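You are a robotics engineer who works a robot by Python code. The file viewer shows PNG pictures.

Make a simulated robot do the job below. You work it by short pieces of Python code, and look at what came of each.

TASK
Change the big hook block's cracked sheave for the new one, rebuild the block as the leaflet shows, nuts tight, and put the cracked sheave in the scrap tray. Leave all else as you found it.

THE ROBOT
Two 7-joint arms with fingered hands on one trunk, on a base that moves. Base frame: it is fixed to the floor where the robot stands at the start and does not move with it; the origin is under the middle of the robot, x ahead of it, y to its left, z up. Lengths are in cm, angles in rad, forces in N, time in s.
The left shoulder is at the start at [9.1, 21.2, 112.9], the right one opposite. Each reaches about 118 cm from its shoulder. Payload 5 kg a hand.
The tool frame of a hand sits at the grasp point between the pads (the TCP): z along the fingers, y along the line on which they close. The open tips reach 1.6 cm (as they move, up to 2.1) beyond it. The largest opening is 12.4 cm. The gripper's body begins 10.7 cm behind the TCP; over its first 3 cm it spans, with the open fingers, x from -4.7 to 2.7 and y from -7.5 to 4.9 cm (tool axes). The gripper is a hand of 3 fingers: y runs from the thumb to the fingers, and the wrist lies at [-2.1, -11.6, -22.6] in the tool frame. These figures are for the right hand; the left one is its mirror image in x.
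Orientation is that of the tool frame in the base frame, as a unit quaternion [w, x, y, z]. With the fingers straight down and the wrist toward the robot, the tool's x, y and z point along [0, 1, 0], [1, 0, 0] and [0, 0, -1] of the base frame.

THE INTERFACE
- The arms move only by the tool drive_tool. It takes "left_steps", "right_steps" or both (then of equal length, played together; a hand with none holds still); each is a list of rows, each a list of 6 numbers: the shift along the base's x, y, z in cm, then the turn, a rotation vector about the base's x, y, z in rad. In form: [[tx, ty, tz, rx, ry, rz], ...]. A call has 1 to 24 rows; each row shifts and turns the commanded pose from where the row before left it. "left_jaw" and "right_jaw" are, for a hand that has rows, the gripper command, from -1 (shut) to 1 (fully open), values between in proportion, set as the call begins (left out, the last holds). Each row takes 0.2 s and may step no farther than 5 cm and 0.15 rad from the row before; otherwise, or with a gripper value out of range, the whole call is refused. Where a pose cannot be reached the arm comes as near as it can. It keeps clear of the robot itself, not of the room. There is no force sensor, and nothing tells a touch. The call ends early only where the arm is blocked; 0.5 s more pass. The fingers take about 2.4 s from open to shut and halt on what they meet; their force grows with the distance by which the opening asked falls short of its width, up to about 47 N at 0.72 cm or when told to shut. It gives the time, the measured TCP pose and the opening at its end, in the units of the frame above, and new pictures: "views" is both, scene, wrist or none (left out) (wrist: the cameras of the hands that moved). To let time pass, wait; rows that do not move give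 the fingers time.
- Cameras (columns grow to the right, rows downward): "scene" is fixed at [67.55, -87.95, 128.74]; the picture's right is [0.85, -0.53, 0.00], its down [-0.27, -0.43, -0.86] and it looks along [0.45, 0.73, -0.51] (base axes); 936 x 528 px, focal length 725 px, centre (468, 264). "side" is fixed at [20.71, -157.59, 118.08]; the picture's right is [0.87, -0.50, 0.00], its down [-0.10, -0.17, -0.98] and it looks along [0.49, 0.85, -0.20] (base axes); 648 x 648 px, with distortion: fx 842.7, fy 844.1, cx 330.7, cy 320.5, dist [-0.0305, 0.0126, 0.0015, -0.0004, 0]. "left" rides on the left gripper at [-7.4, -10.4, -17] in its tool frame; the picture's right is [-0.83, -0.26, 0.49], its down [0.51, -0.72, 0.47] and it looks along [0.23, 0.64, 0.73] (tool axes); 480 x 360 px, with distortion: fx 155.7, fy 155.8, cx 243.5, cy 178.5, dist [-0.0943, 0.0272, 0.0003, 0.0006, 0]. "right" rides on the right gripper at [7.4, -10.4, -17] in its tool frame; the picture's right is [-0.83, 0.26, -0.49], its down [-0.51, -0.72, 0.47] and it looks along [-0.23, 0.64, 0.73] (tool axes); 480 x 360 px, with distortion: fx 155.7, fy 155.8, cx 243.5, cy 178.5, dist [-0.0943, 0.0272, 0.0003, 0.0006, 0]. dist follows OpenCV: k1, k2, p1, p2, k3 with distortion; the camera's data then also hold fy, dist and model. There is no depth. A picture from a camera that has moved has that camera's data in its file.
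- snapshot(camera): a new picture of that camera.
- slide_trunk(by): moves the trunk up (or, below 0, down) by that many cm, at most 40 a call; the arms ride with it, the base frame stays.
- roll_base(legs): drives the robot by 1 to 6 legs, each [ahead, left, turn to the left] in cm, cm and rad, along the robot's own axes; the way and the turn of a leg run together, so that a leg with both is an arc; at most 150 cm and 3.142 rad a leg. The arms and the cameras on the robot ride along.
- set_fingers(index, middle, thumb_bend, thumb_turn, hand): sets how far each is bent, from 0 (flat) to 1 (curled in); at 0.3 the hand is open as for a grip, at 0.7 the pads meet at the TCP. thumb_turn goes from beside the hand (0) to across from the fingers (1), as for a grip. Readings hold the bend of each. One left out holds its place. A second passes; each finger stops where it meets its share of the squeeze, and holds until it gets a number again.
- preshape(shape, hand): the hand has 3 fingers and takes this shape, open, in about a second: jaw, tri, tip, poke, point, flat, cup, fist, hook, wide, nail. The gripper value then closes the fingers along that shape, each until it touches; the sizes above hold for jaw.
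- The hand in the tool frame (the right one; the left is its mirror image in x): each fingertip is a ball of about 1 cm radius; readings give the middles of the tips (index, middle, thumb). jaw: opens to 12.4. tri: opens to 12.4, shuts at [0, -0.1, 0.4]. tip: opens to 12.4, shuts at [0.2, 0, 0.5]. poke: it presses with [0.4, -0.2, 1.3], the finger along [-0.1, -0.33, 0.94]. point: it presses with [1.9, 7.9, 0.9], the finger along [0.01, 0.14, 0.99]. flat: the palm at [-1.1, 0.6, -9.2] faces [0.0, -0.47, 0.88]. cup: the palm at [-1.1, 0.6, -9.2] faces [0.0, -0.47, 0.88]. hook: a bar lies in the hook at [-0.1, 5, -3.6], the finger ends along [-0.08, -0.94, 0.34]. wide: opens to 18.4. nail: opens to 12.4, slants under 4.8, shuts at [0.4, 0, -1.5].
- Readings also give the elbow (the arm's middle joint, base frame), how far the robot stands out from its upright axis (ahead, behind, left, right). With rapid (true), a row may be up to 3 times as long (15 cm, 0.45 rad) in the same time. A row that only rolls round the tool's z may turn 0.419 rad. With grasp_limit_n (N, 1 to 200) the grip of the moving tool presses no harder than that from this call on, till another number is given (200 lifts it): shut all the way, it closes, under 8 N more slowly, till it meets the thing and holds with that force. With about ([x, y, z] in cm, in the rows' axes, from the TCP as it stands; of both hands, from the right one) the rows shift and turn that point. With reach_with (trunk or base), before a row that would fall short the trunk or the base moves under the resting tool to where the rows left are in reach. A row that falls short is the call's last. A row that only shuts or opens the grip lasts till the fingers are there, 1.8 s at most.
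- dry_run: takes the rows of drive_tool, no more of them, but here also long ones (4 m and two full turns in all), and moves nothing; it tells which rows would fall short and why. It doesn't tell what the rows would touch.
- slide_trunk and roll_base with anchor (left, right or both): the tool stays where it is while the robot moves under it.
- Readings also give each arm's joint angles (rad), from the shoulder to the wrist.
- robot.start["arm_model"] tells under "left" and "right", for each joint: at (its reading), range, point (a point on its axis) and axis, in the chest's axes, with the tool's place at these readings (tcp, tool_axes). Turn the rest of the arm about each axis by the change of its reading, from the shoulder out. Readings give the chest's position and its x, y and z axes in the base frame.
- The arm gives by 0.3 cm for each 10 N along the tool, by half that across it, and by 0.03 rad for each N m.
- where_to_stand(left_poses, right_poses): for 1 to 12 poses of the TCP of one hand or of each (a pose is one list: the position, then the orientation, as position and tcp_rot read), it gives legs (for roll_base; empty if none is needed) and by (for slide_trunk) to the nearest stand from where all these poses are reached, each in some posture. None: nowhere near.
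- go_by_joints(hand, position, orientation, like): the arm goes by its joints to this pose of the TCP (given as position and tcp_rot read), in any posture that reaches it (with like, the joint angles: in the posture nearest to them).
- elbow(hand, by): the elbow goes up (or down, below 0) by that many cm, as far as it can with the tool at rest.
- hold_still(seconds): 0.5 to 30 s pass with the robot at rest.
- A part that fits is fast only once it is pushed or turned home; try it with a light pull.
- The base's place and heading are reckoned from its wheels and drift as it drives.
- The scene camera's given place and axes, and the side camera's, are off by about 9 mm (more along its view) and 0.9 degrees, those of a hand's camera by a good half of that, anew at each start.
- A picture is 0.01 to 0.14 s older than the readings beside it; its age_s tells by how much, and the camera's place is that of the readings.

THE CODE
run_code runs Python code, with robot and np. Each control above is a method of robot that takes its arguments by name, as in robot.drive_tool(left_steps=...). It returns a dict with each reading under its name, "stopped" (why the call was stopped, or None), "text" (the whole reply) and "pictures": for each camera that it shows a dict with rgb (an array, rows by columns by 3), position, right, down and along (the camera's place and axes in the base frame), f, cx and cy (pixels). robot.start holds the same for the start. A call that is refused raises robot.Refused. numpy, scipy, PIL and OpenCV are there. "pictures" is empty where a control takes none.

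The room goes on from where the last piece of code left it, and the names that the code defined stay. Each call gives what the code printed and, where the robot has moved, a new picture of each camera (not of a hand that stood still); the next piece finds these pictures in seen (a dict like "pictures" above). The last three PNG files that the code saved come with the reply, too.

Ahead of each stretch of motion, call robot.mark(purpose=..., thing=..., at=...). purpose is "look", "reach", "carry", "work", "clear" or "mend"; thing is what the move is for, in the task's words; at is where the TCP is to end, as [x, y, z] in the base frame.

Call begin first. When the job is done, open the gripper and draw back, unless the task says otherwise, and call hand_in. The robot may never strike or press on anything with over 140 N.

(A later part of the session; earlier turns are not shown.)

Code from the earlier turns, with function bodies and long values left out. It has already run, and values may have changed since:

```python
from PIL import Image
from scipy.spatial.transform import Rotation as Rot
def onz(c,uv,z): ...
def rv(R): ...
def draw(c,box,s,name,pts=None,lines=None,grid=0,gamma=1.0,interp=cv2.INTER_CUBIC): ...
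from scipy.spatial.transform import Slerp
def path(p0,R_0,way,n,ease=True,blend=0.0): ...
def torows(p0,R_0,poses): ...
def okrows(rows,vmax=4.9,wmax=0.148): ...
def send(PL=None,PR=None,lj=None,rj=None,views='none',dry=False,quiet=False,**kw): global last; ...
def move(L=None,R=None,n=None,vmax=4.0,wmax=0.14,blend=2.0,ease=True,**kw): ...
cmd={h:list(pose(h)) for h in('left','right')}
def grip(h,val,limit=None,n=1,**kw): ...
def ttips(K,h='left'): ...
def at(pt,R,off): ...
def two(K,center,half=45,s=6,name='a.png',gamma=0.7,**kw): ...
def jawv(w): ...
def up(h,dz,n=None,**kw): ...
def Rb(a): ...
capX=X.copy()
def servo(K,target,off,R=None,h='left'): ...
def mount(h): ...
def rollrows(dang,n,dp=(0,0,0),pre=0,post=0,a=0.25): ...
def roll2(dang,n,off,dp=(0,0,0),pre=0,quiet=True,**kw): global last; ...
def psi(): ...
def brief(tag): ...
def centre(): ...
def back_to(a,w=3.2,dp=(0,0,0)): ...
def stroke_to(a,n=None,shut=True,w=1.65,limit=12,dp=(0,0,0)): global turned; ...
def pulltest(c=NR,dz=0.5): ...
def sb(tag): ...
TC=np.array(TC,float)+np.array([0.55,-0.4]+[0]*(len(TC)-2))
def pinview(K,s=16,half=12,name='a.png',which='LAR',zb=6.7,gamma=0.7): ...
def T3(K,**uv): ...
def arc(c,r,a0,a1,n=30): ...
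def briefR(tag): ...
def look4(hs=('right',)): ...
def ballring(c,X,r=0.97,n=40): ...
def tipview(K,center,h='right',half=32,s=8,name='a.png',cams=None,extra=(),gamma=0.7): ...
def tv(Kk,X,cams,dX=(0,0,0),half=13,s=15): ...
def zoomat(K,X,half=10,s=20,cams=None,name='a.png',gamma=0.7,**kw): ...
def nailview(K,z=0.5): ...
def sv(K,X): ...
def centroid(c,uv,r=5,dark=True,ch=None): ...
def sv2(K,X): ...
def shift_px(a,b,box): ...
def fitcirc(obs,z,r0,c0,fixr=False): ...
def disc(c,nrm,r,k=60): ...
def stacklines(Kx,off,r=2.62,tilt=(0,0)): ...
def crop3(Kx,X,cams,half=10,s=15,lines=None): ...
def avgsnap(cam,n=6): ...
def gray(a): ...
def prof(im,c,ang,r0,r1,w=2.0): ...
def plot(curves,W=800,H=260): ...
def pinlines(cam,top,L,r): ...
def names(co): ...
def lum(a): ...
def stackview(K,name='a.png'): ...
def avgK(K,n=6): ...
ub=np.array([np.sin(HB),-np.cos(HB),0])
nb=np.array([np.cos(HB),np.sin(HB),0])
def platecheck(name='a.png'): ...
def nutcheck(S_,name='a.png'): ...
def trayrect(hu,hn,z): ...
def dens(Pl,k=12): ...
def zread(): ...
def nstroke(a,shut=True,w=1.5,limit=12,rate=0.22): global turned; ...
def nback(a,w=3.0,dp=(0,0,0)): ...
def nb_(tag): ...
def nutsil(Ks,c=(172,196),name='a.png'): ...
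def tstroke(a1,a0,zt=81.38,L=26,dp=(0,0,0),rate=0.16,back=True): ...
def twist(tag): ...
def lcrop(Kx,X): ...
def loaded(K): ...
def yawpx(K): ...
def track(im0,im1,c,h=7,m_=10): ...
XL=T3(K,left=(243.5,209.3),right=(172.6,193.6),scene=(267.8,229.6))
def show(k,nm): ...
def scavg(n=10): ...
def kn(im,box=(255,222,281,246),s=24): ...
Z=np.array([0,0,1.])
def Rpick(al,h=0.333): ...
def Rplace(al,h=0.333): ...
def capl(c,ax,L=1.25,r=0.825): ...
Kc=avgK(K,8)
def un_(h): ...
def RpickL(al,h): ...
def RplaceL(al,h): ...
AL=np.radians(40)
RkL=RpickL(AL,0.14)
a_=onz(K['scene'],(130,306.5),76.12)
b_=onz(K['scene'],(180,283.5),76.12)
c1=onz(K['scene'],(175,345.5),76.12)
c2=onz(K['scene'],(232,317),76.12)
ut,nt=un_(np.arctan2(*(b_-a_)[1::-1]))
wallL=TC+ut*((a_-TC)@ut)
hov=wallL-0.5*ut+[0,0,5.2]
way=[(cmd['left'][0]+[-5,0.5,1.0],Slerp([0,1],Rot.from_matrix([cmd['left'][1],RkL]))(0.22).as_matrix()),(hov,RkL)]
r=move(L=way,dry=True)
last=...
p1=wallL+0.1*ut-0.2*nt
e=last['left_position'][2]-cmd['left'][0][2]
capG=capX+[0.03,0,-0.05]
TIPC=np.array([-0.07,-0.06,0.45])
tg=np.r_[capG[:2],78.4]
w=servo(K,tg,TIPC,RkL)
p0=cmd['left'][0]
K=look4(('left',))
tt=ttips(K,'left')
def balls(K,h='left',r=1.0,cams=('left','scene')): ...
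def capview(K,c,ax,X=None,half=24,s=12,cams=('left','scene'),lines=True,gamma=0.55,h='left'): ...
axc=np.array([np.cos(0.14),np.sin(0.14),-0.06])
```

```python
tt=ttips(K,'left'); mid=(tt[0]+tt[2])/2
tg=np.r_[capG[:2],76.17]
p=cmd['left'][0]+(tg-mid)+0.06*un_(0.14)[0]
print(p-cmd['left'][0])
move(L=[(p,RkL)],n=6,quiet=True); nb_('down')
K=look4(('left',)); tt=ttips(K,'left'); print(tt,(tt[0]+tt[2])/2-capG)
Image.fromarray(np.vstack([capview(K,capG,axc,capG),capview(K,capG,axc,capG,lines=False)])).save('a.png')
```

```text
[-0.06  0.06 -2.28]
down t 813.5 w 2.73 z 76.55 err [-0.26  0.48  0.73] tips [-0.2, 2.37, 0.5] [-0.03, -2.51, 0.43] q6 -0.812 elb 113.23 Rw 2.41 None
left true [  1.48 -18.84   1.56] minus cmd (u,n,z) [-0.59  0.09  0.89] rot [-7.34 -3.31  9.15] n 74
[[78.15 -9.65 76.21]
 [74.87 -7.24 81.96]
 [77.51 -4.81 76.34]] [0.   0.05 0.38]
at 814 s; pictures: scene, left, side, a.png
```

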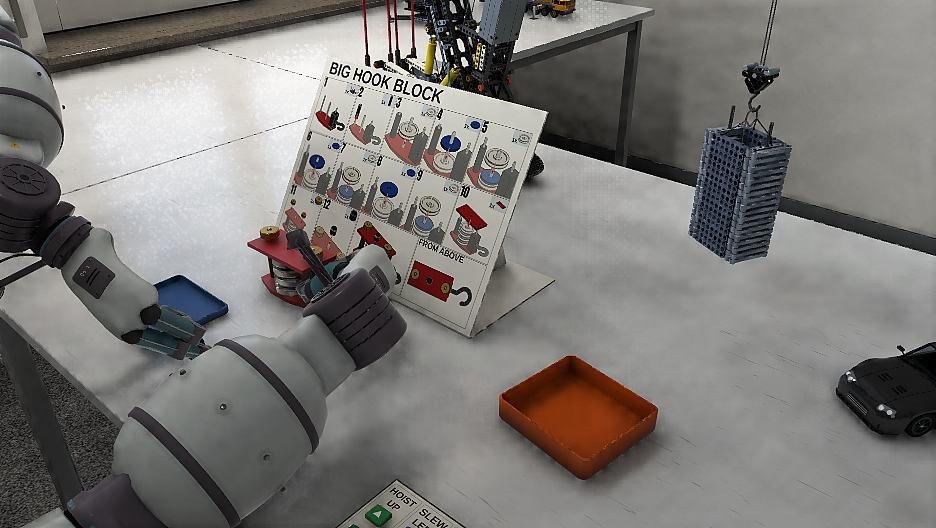

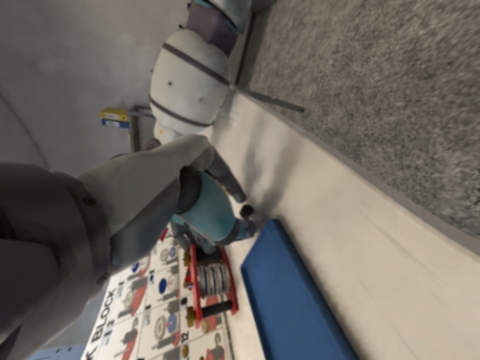

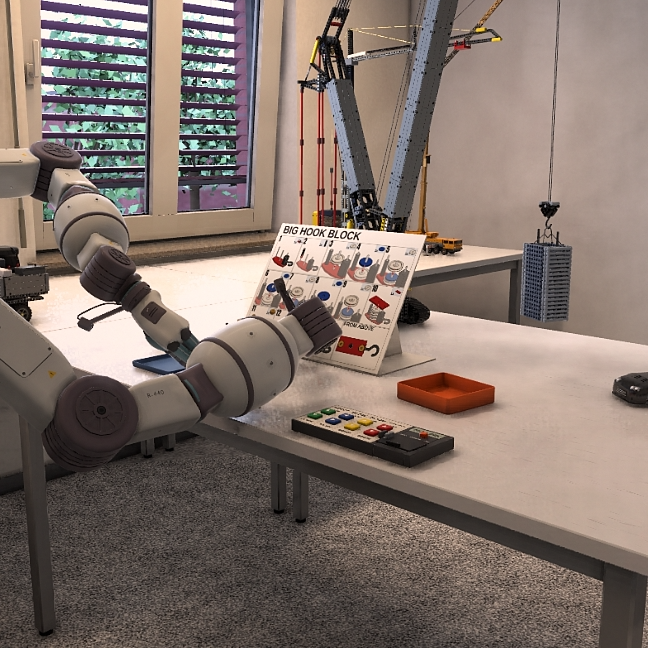

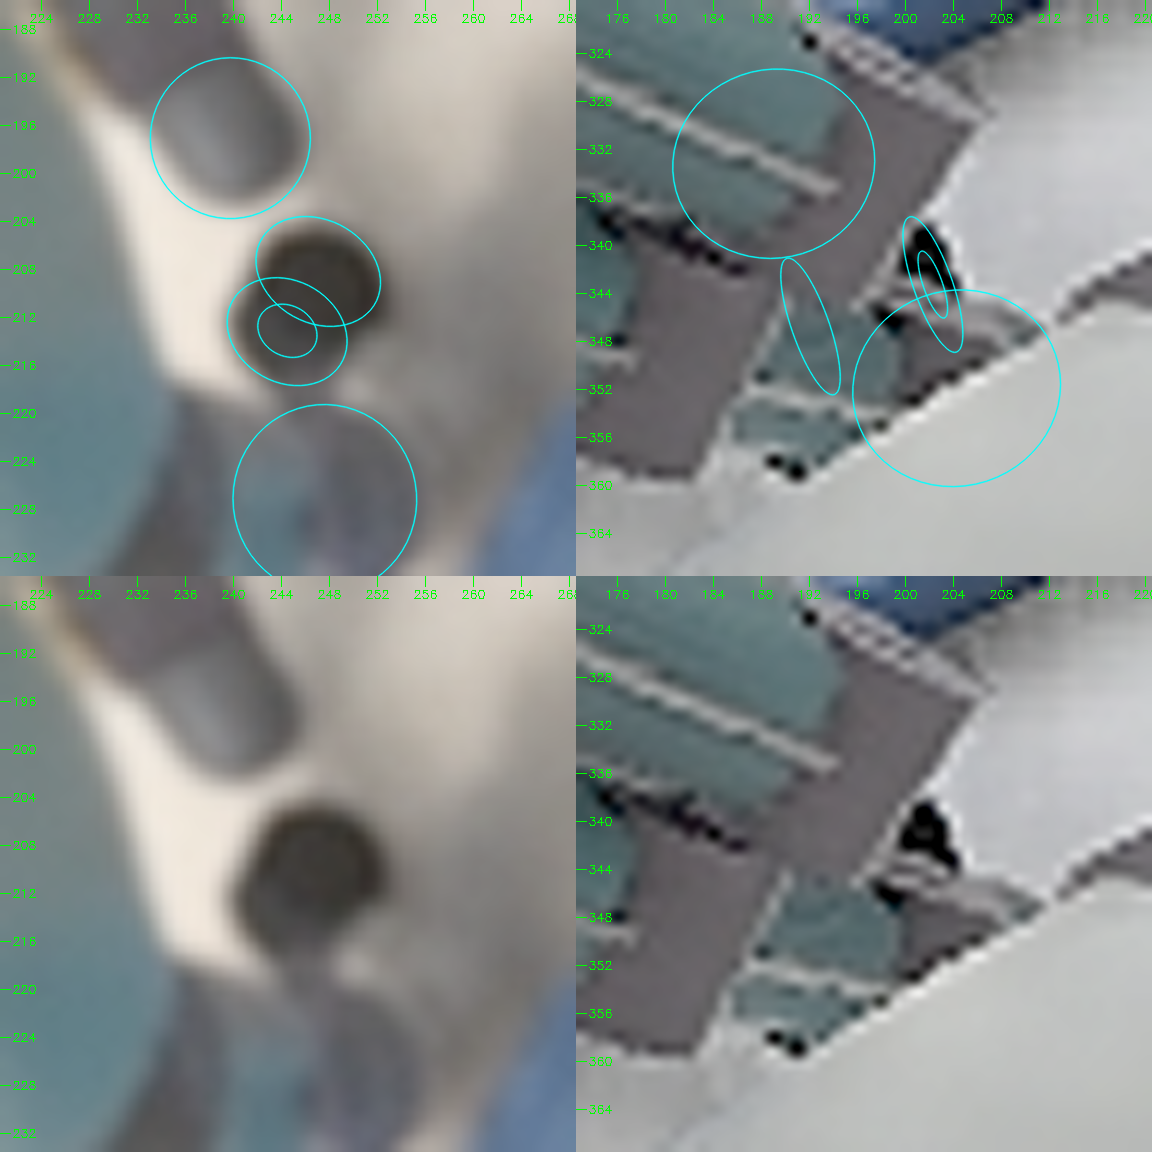

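```python
move(L=[(cmd['left'][0]+[0,0,-0.14],RkL)],n=2,quiet=True); nb_('settle')
Ka=look4(('left',)); print(ttips(Ka,'left')[[0,2]])
robot.mark(purpose='reach',thing='cap',at=[float(v) for v in cmd['left'][0]])
grip('left',jawv(0.9),limit=8,n=3,quiet=True); nb_('pinch')
K=look4(('left',)); tt=ttips(K,'left'); print(tt[[0,2]],(tt[0]+tt[2])/2-capG)
Image.fromarray(np.vstack([capview(K,capG,axc,capG,half=18,s=16),capview(K,capG,axc,capG,half=18,s=16,lines=False)])).save('a.png')
```

```text
settle t 814.0 w 2.73 z 76.53 err [-0.25  0.44  0.85] tips [-0.07, 2.42, 0.47] [-0.03, -2.51, 0.43] q6 -0.813 elb 113.34 Rw 2.41 None
left true [  1.55 -18.86   1.55] minus cmd (u,n,z) [-0.51  0.06  1.02] rot [-9.59 -4.91 10.78] n 74
[[78.24 -9.76 76.33]
 [77.51 -4.89 76.33]]
pinch t 815.1 w 1.3 z 76.58 err [-0.1   0.36  0.9 ] tips [-0.26, 1.68, 0.63] [-0.01, -1.45, 0.3] q6 -0.812 elb 113.31 Rw 2.41 None
left true [  1.68 -18.89   1.6 ] minus cmd (u,n,z) [-0.38  0.03  1.07] rot [-14.22  -7.15   9.03] n 74
[[78.1  -9.18 76.13]
 [77.61 -6.08 76.49]] [ 0.02 -0.35  0.41]
at 815 s; pictures: scene, left, side, a.png
```

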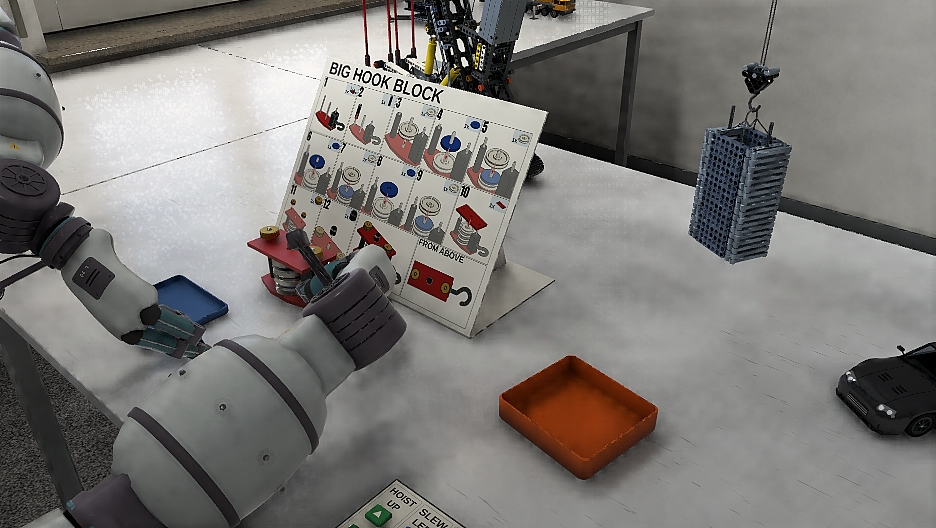

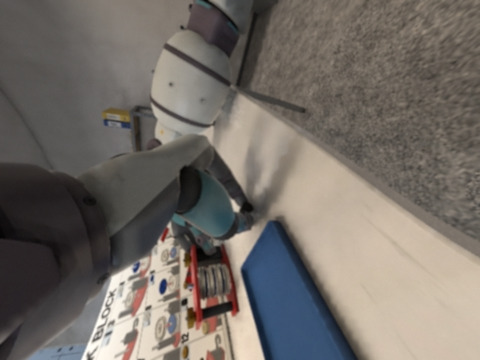

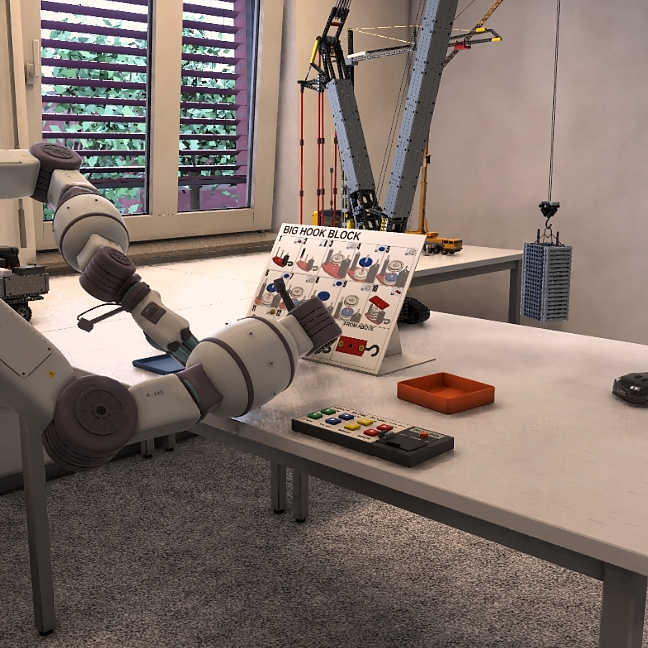

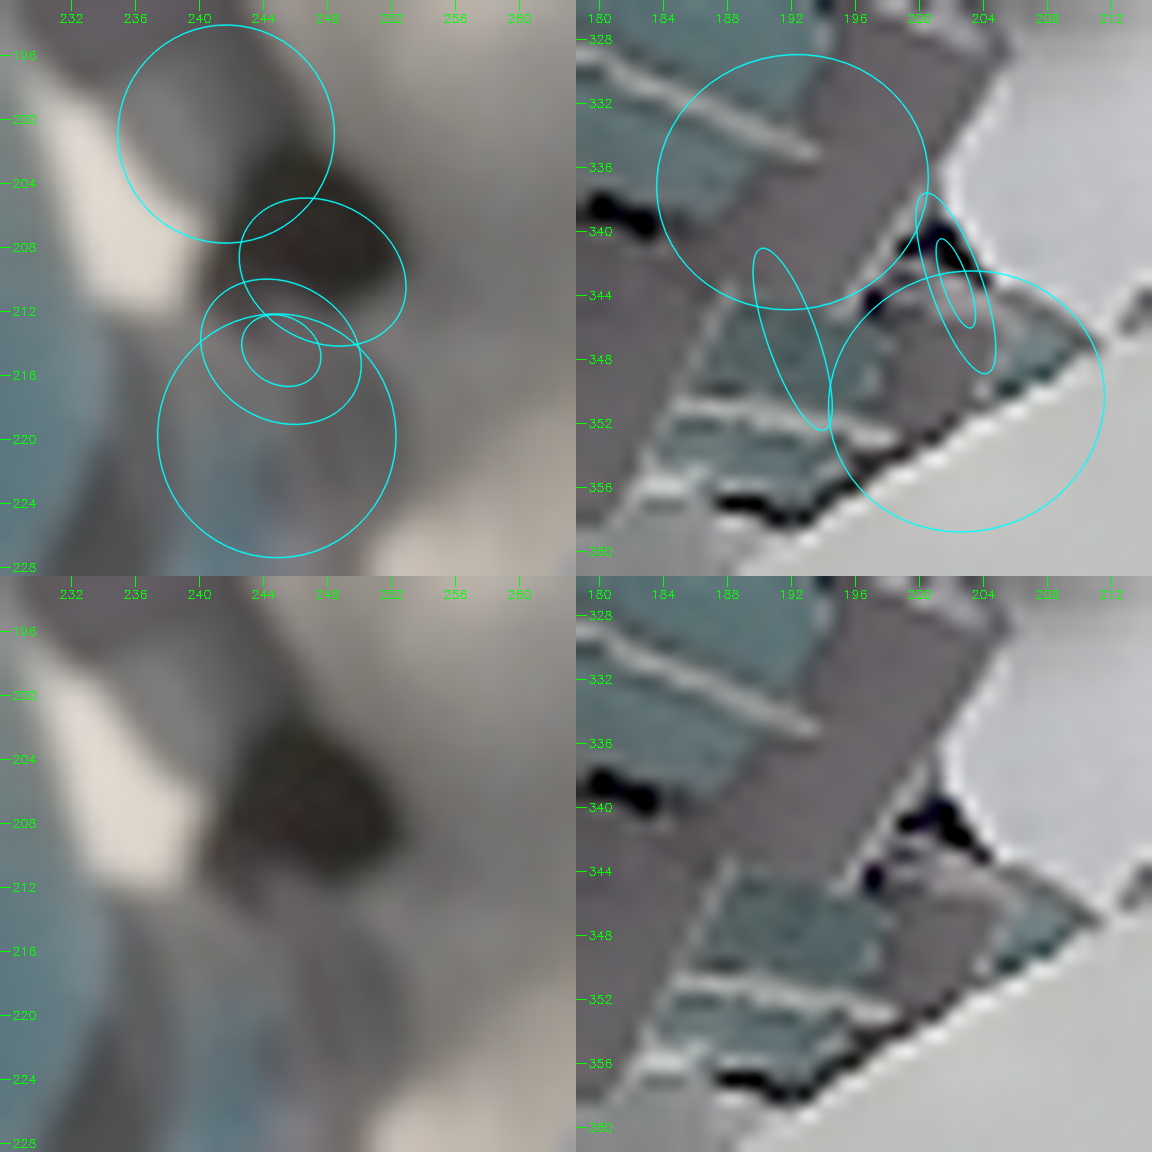

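```python
Kp=K
robot.mark(purpose='carry',thing='cap',at=[float(v) for v in cmd['left'][0]+[0,0,1.0]])
up('left',1.0,n=4,quiet=True); nb_('lift')
K=look4(('left',)); tt=ttips(K,'left'); print(tt[[0,2]],(tt[0]+tt[2])/2-capG)
def lc(Kx,box=(228,192,262,228),s=14): return draw(Kx['left'],box,s,None,gamma=0.5,grid=4)
Image.fromarray(np.hstack([lc(Kp),lc(K),draw(K['scene'],(182,322,216,358),14,None,gamma=0.6,grid=4)])).save('a.png')
```

```text
lift t 816.4 w 1.11 z 77.19 err [0.05 0.62 0.51] tips [-0.33, 1.58, 0.66] [-0.07, -1.65, 0.34] q6 -0.81 elb 114.19 Rw 2.41 None
left true [  1.55 -18.84   2.16] minus cmd (u,n,z) [-0.51  0.09  0.63] rot [-5.44 -1.79 11.06] n 81
[[78.06 -8.94 76.6 ]
 [77.57 -5.74 77.  ]] [-0.01 -0.06  0.9 ]
at 816 s; pictures: scene, left, side, a.png
```

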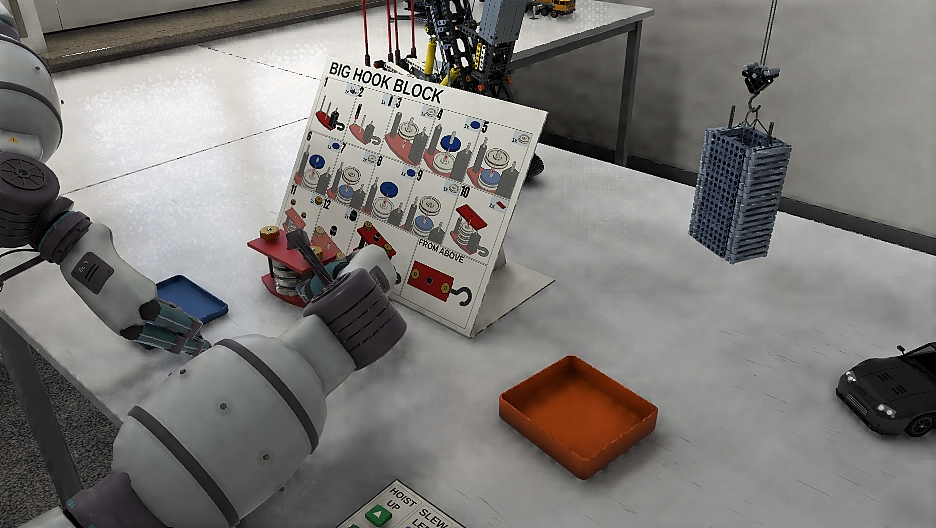

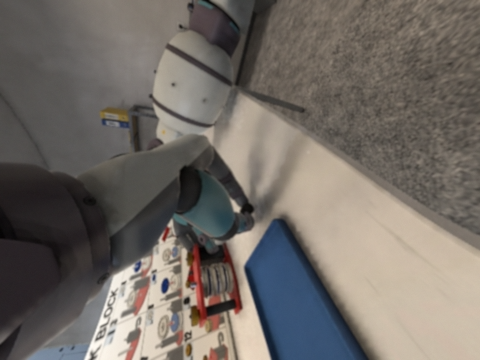

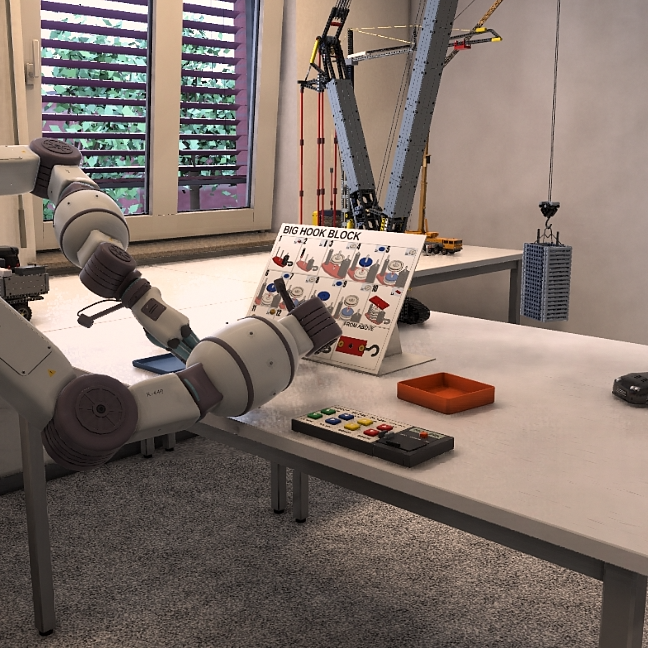

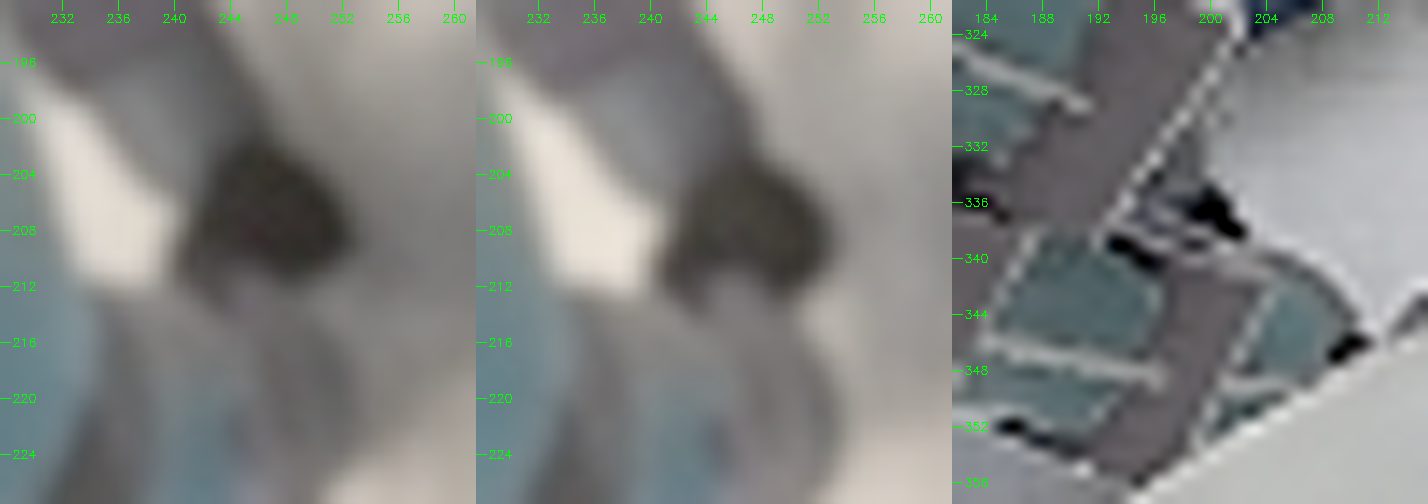

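```python
Klift=K
CAPC=np.array([-0.41,0.0,0.79])
ALp=np.radians(44); RqL=RplaceL(ALp,0.42)
Ax=np.array([93.3,-0.25,82.85])
eL=np.array([-0.13,0.5,0.68])
hovA=at(Ax+[0,0,0.65+1.2],RqL,CAPC)-eL
sl=Slerp([0,1],Rot.from_matrix([RkL,RqL])); Rs=lambda t: sl(t).as_matrix()
print(np.linalg.norm(rv(RqL@RkL.T)))
w1=(at([77.8,-6.0,79.0],Rs(0.05),CAPC)-eL,Rs(0.05))
w2=(at([78.0,0.5,79.8],Rs(0.45),CAPC)-eL,Rs(0.45))
w3=(at([81.0,2.5,81.5],Rs(0.9),CAPC)-eL,Rs(0.9))
PL=path(*cmd['left'],[w1,w2,w3],20,True,1.5)
for p,R in PL[::3]:
    print(np.round(p,1),'cam',np.round(p+R@[-7.4,-10.4,-17],1),'mid',np.round(p+R@[1.3,-0.45,-5.8],1),'thumbk',np.round(p+R@[0,-5.5,-4],1),'idxk',np.round(p+R@[-1.5,4.5,-5],1))
print(okrows(torows(*cmd['left'],PL)))
r=send(PL+path(*PL[-1],[(hovA,RqL)],4,False),dry=True)
if 'every row' in r['text']:
    robot.mark(purpose='carry',thing='cap',at=[float(v) for v in hovA])
    send(PL,quiet=True); nb_('turned')
    K=look4(('left','right'))
    p,R=K['left']['tp']; c=p+R@CAPC; d=R@np.array([np.cos(ALp),0,np.sin(ALp)])
    Image.fromarray(np.hstack([lc(Klift),lc(K)])).save('a.png')
    Image.fromarray(np.vstack([capview(K,c,d,half=16,s=16,cams=('left','scene','side')),capview(K,c,d,half=16,s=16,cams=('left','scene','side'),lines=False)])).save('b.png')
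```

```text
2.230570437040814
[77.7 -7.7 77. ] cam [59.8  0.2 85.3] mid [75.  -7.7 82.3] thumbk [74.4 -2.7 80. ] idxk [ 74.1 -12.8  79.9]
[77.8 -5.7 79.3] cam [59.6  1.  87.9] mid [75.4 -5.2 84.7] thumbk [74.  -0.7 81.9] idxk [ 75.1 -10.7  83.1]
[78.  -2.6 79.6] cam [59.6  1.8 89.4] mid [76.1 -1.3 85.1] thumbk [73.3  1.9 81.6] idxk [77.1 -6.9 84.9]
[78.1  0.4 79.9] cam [60.5  3.  91.5] mid [76.6  2.8 85.1] thumbk [72.6  4.1 81.5] idxk [79.1 -2.3 86.1]
[79.2  1.4 80.4] cam [62.9  2.9 94. ] mid [77.7  4.7 85.1] thumbk [73.1  4.  82.1] idxk [81.5  0.8 86.9]
[80.3  2.3 80.9] cam [65.7  3.6 96.3] mid [78.4  6.3 84.9] thumbk [74.   3.8 82.9] idxk [83.3  4.  86.8]
[80.8  2.7 81.1] cam [67.3  4.3 97.4] mid [78.7  7.  84.7] thumbk [74.5  3.7 83.5] idxk [84.   5.6 86.5]
True
every row is in reach
left fingertips at the last pose, as now bent (base frame): [[94.6, 0.6, 84.6], [90.2, 5.6, 88.5], [91.5, -0.4, 84.6]]
turned t 820.9 w 0.94 z 81.72 err [-0.11  0.49  0.56] tips [-0.16, 1.73, 0.64] [-0.01, -1.61, 0.4] q6 -1.028 elb 98.19 Rw 2.41 None
left true [ -7.78 -12.72   6.58] minus cmd (u,n,z) [-0.6  -0.02  0.57] rot [4.51 3.32 5.13] n 130
right true [ 5.14 -1.6   3.2 ] minus cmd (u,n,z) [ 0.16 -0.08  0.04] rot [ 0.38 -3.39 -1.34] n 278
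at 821 s; pictures: scene, left, side, a.png, b.png
```

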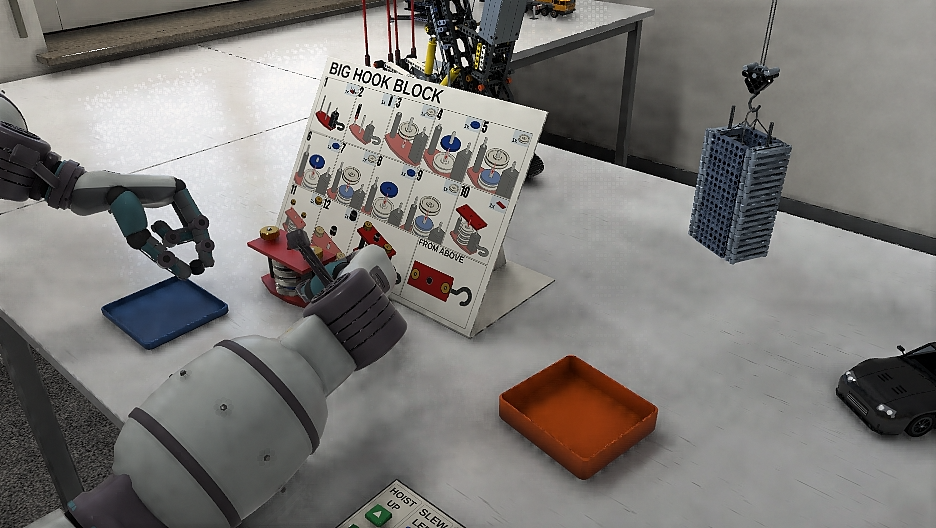

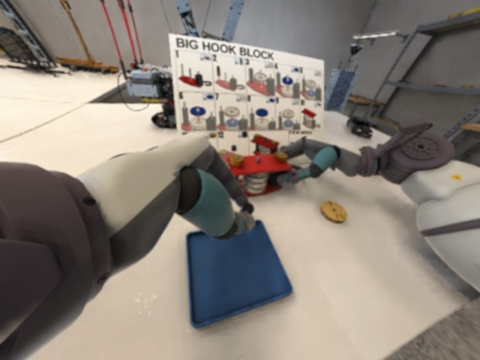

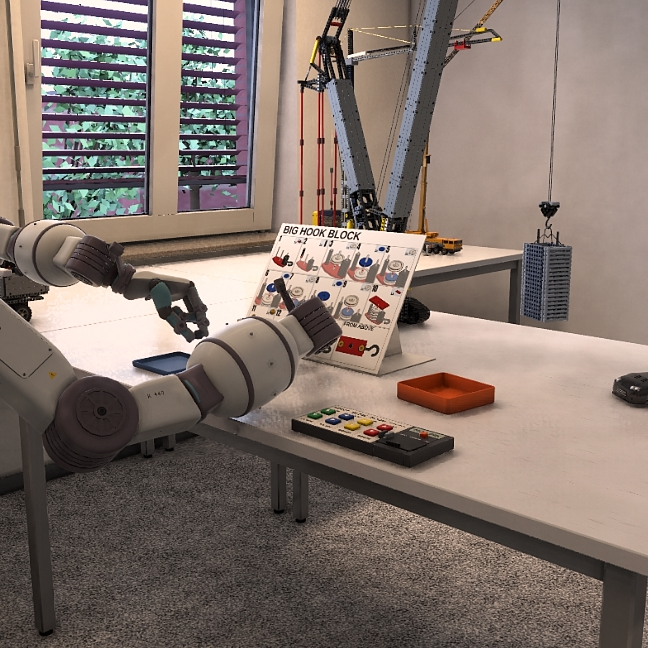

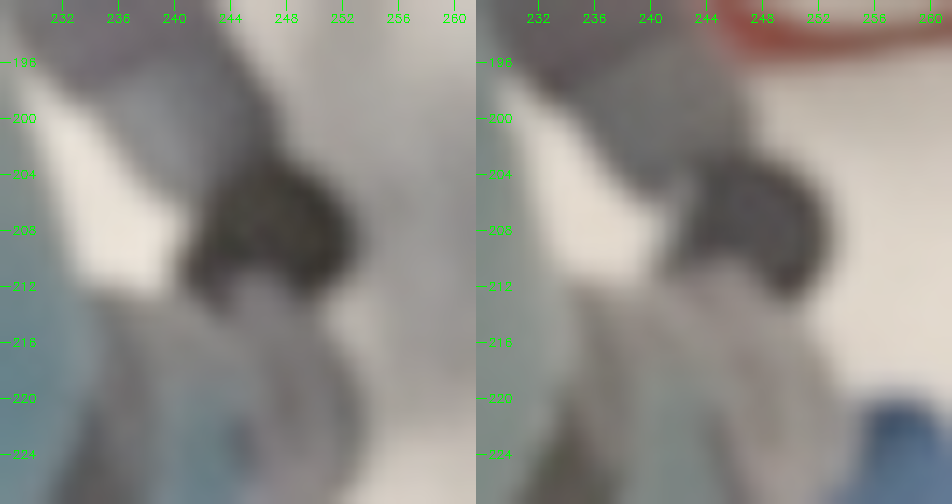

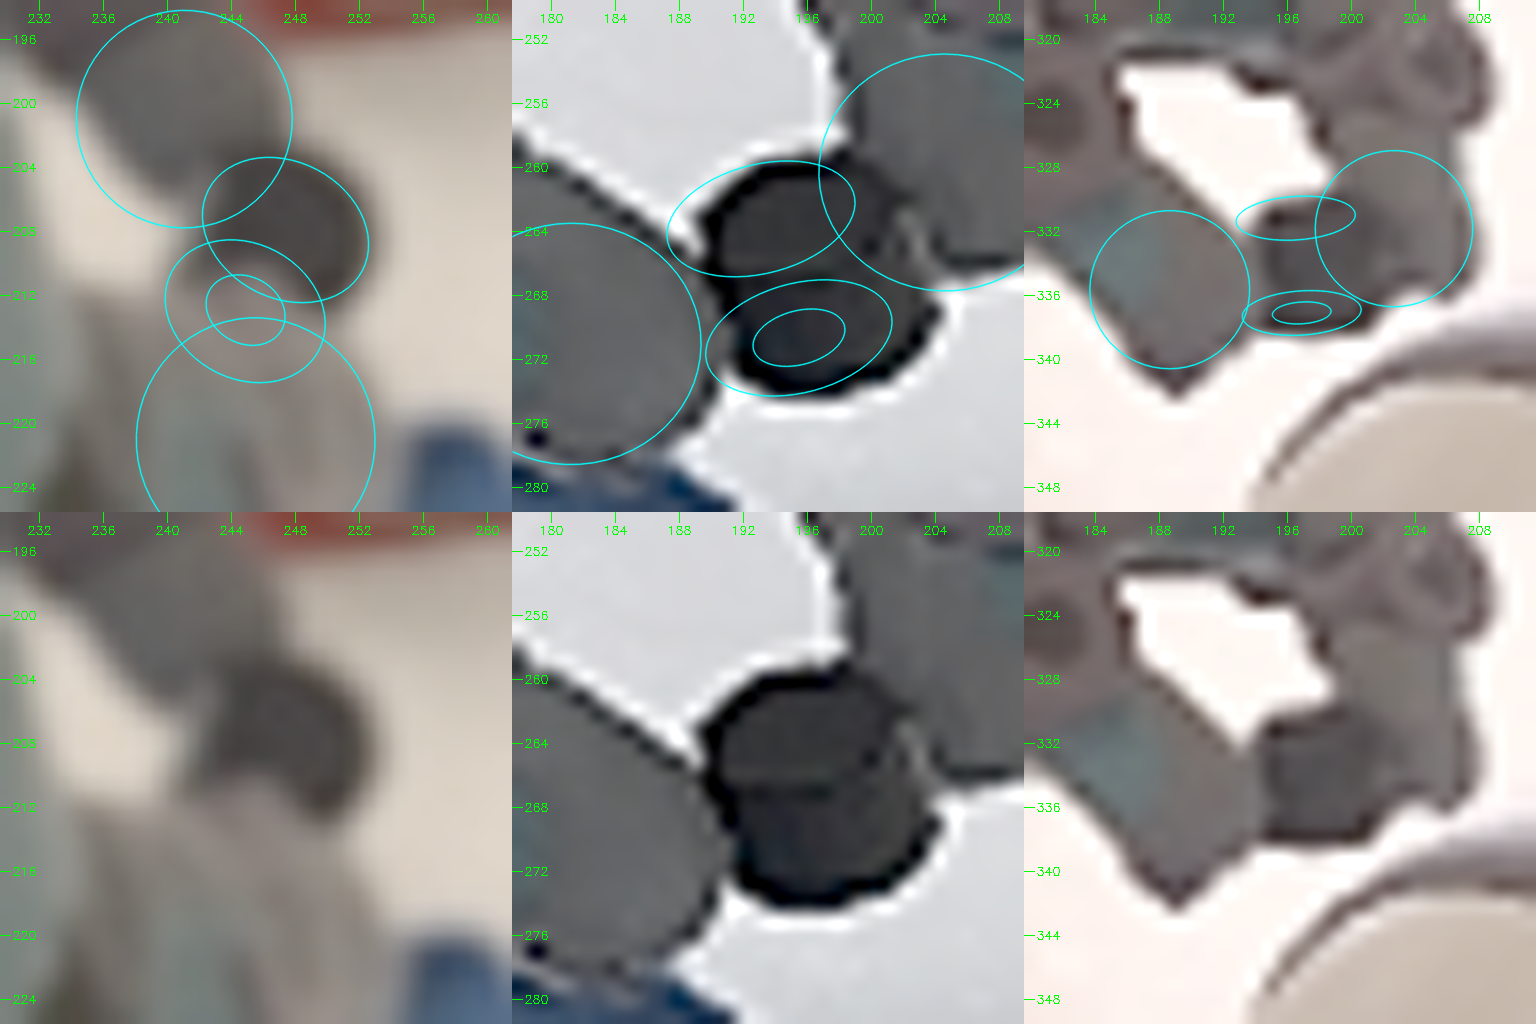

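```python
Kt=avgK(K,8)
zoomat(Kt,[Ax],half=9,s=26,cams=('left','right','scene'),name='a.png',gamma=0.8)
p,R=K['left']['tp']; c=p+R@(CAPC+[0,0.2,0.05]); d=R@np.array([np.cos(ALp),0,np.sin(ALp)])
cams=('left','right','scene','side')
Image.fromarray(np.vstack([np.hstack([two({k:Kt[k]},c,half=10,s=20,name=None,gamma=0.5,grid=2,lines=ln) for k in cams]) for ln in (capl(c,d,1.3,0.75),[])])).save('b.png')
print(c,d)
```

```text
[81.14  2.6  81.37] [ 0.09  0.15 -0.99]
at 821 s; pictures: a.png, b.png
```

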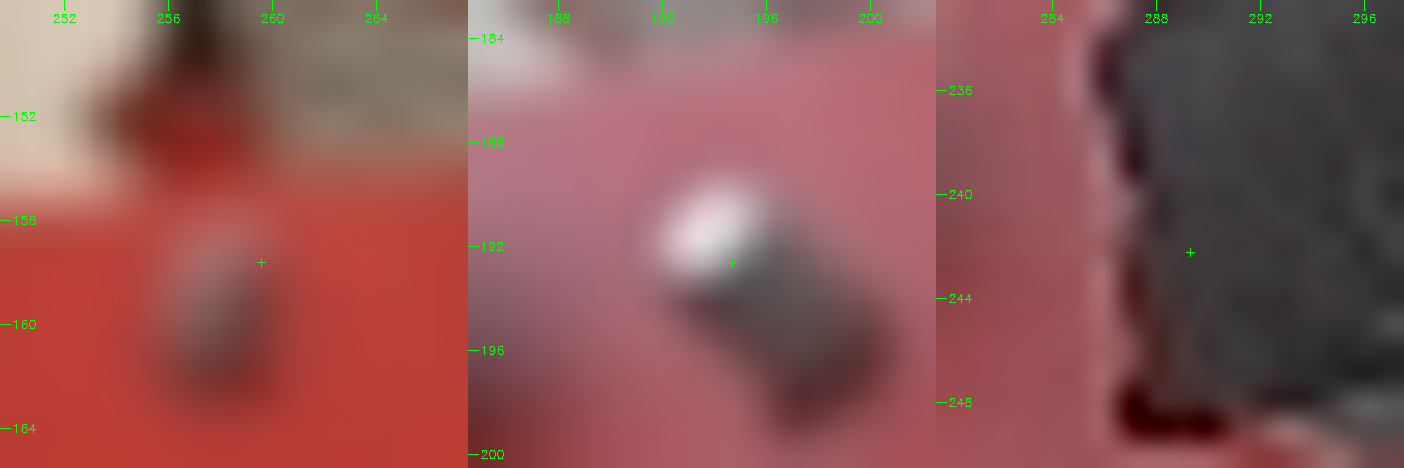

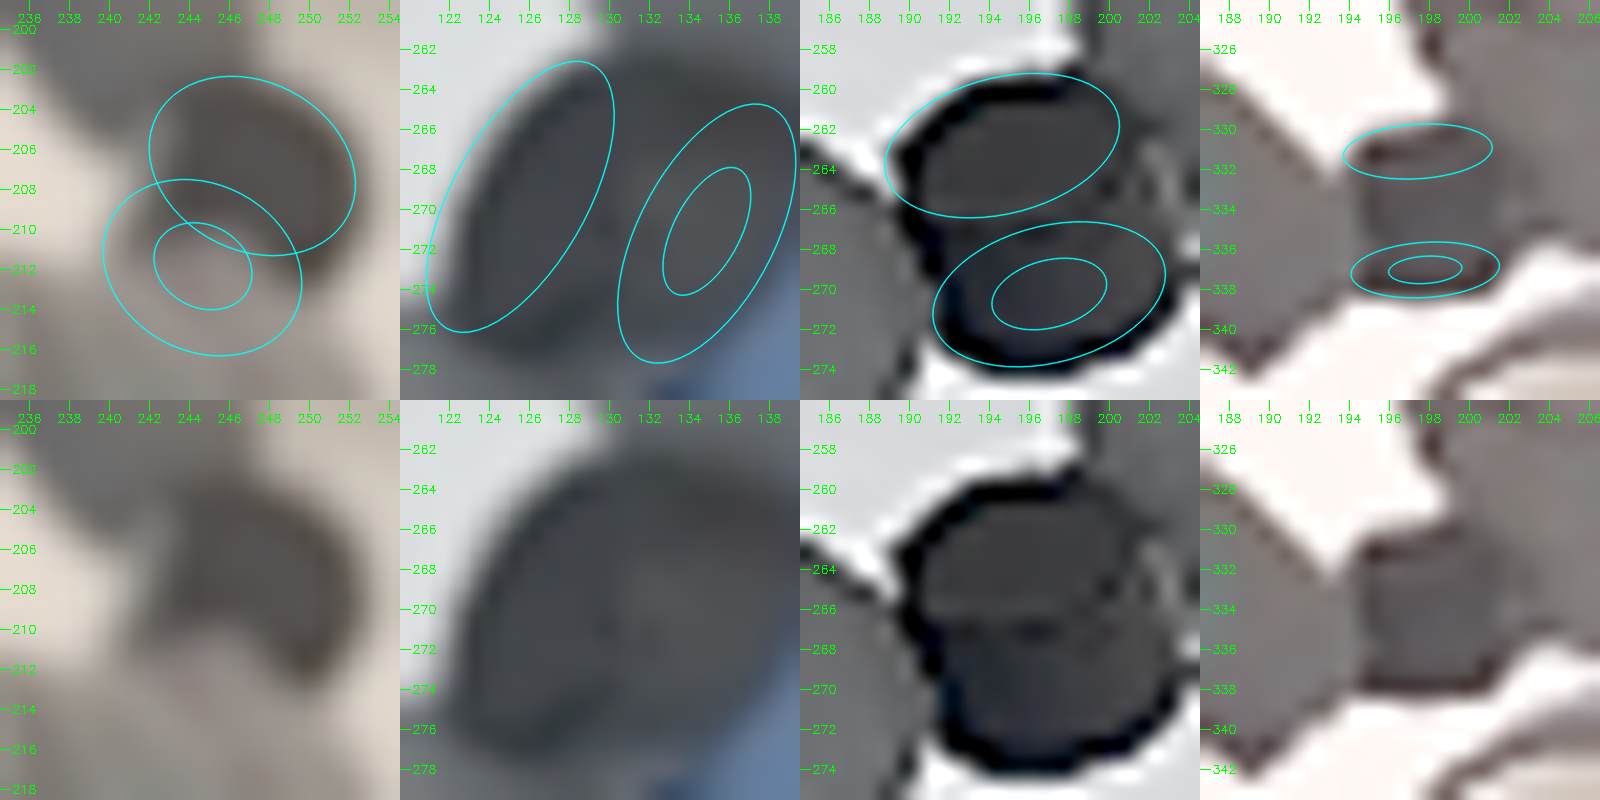

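```python
Ax=T3(Kt,right=(193.6,191.6),left=(257.5,157.6))
print([onz(Kt['right'],(193.6,191.6),z) for z in (82.8,82.9)], (XL+np.array([94.9,-4.85,83.2]))/2)
CAPC=np.array([-0.44,0.17,0.84]); DC=np.array([np.cos(ALp),0,np.sin(ALp)])
hov=servo(K,Ax+[0,0,0.65+1.0],CAPC,RqL)
w4=(hov[0]+[-6.5,1.0,0.7],RqL)
robot.mark(purpose='carry',thing='cap',at=[float(v) for v in hov[0]])
move(L=[w4,hov],n=11,blend=1.5,quiet=True); nb_('hover')
K=look4(('left','right')); Kt=avgK(K,6)
def capax(Kx,off=None,name='a.png',half=13,s=16,cams=('left','right','scene','side')):
    p,R=Kx['left']['tp']; c=p+R@(CAPC if off is None else off); d=R@DC
    print('cap bottom - axle (u,n,z)',np.round((c+0.65*d-Ax)@np.c_[ub,nb,Z],2),'axis',np.round(d@np.c_[ub,nb,Z],3))
    X=(c+Ax)/2
    Image.fromarray(np.vstack([np.hstack([two({k:Kx[k]},X,half=half,s=s,name=None,gamma=0.55,grid=2,lines=(capl(c,d,1.3,0.75)+pinlines(Kx[k],Ax,1.05,0.35)) if ln else []) for k in cams]) for ln in (1,0)])).save(name)
capax(Kt,half=16,s=13)
```

```text
[93.37  0.16 82.81] blk [-0.83 -0.37  7.68] [[0.1, 0.3], [-0.0, -0.2]]
[array([93.42,  0.27, 82.8 ]), array([93.38,  0.08, 82.9 ])] [93.38 -0.32 83.21]
hover t 823.4 w 0.94 z 84.9 err [-0.12  0.54  0.74] tips [-0.16, 1.73, 0.64] [-0.01, -1.61, 0.4] q6 -0.99 elb 98.44 Rw 2.41 None
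left true [-1.79 -1.79  9.84] minus cmd (u,n,z) [-0.59  0.04  0.83] rot [-0.94  6.35  7.56] n 208
right true [ 5.13 -1.6   3.2 ] minus cmd (u,n,z) [ 0.15 -0.07  0.04] rot [ 0.34 -3.5  -1.3 ] n 277
cap bottom - axle (u,n,z) [0.01 0.06 1.26] axis [-0.   -0.01 -1.  ]
at 823 s; pictures: scene, left, side, a.png
```

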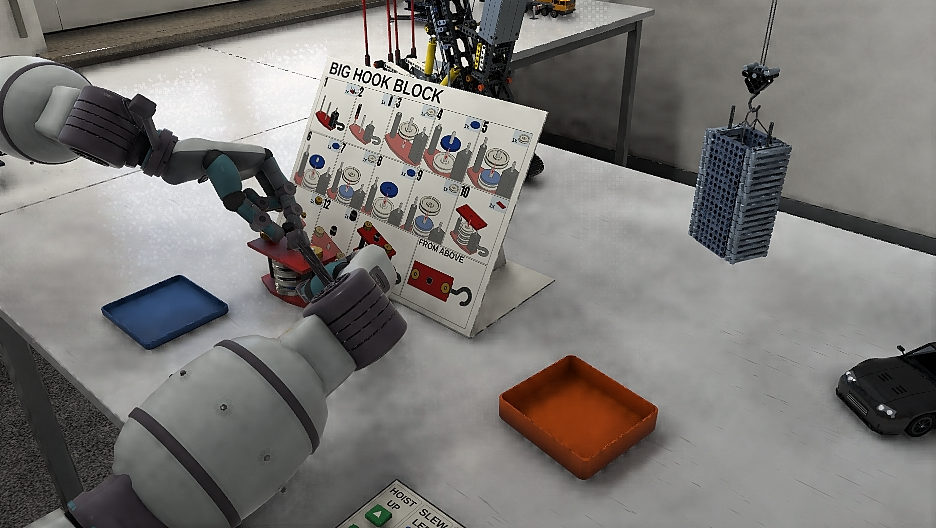

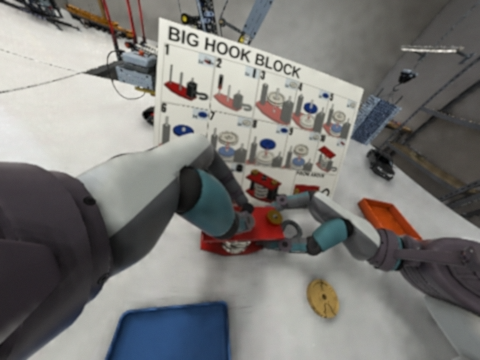

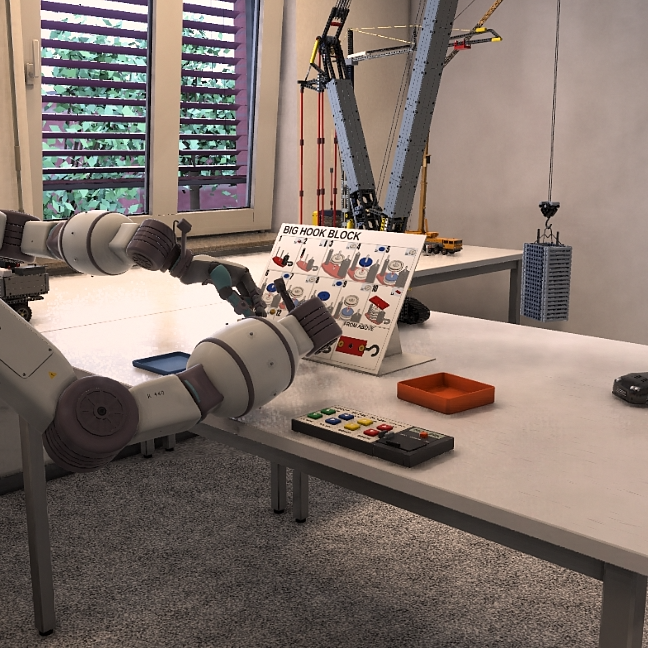

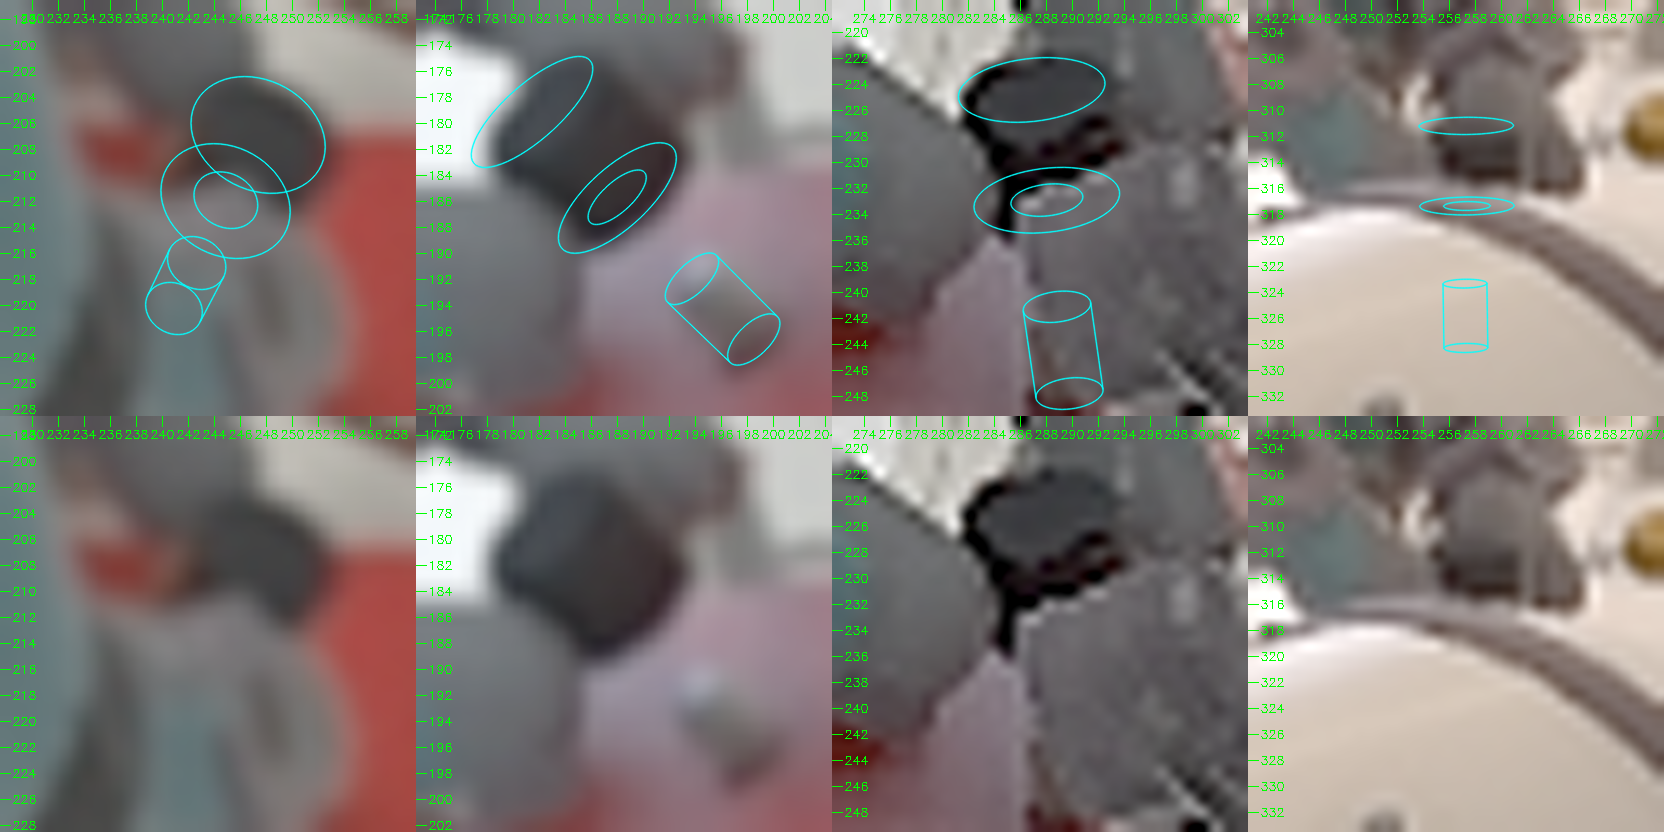

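```python
NR=Ax+5.0*ub+[0,0,0.4]
rows=[]
for Kx in (Kc,Kt):
    rows.append(np.hstack([two({k:Kx[k]},X,half=9,s=22,name=None,gamma=0.8,grid=2,pts=X[None]) for k,X in (('left',Ax),('right',Ax),('left',NR),('right',NR))]))
rows.append(np.hstack([two({k:Kx[k]},X,half=9,s=22,name=None,gamma=0.8,grid=2,pts=X[None]) for Kx,k,X in ((Kc,'left',XL),(Kc,'right',XL),(Kc,'scene',XL),(Kc,'scene',NR))]))
Image.fromarray(np.vstack(rows)).save('a.png')
```

```text
at 823 s; pictures: a.png
```

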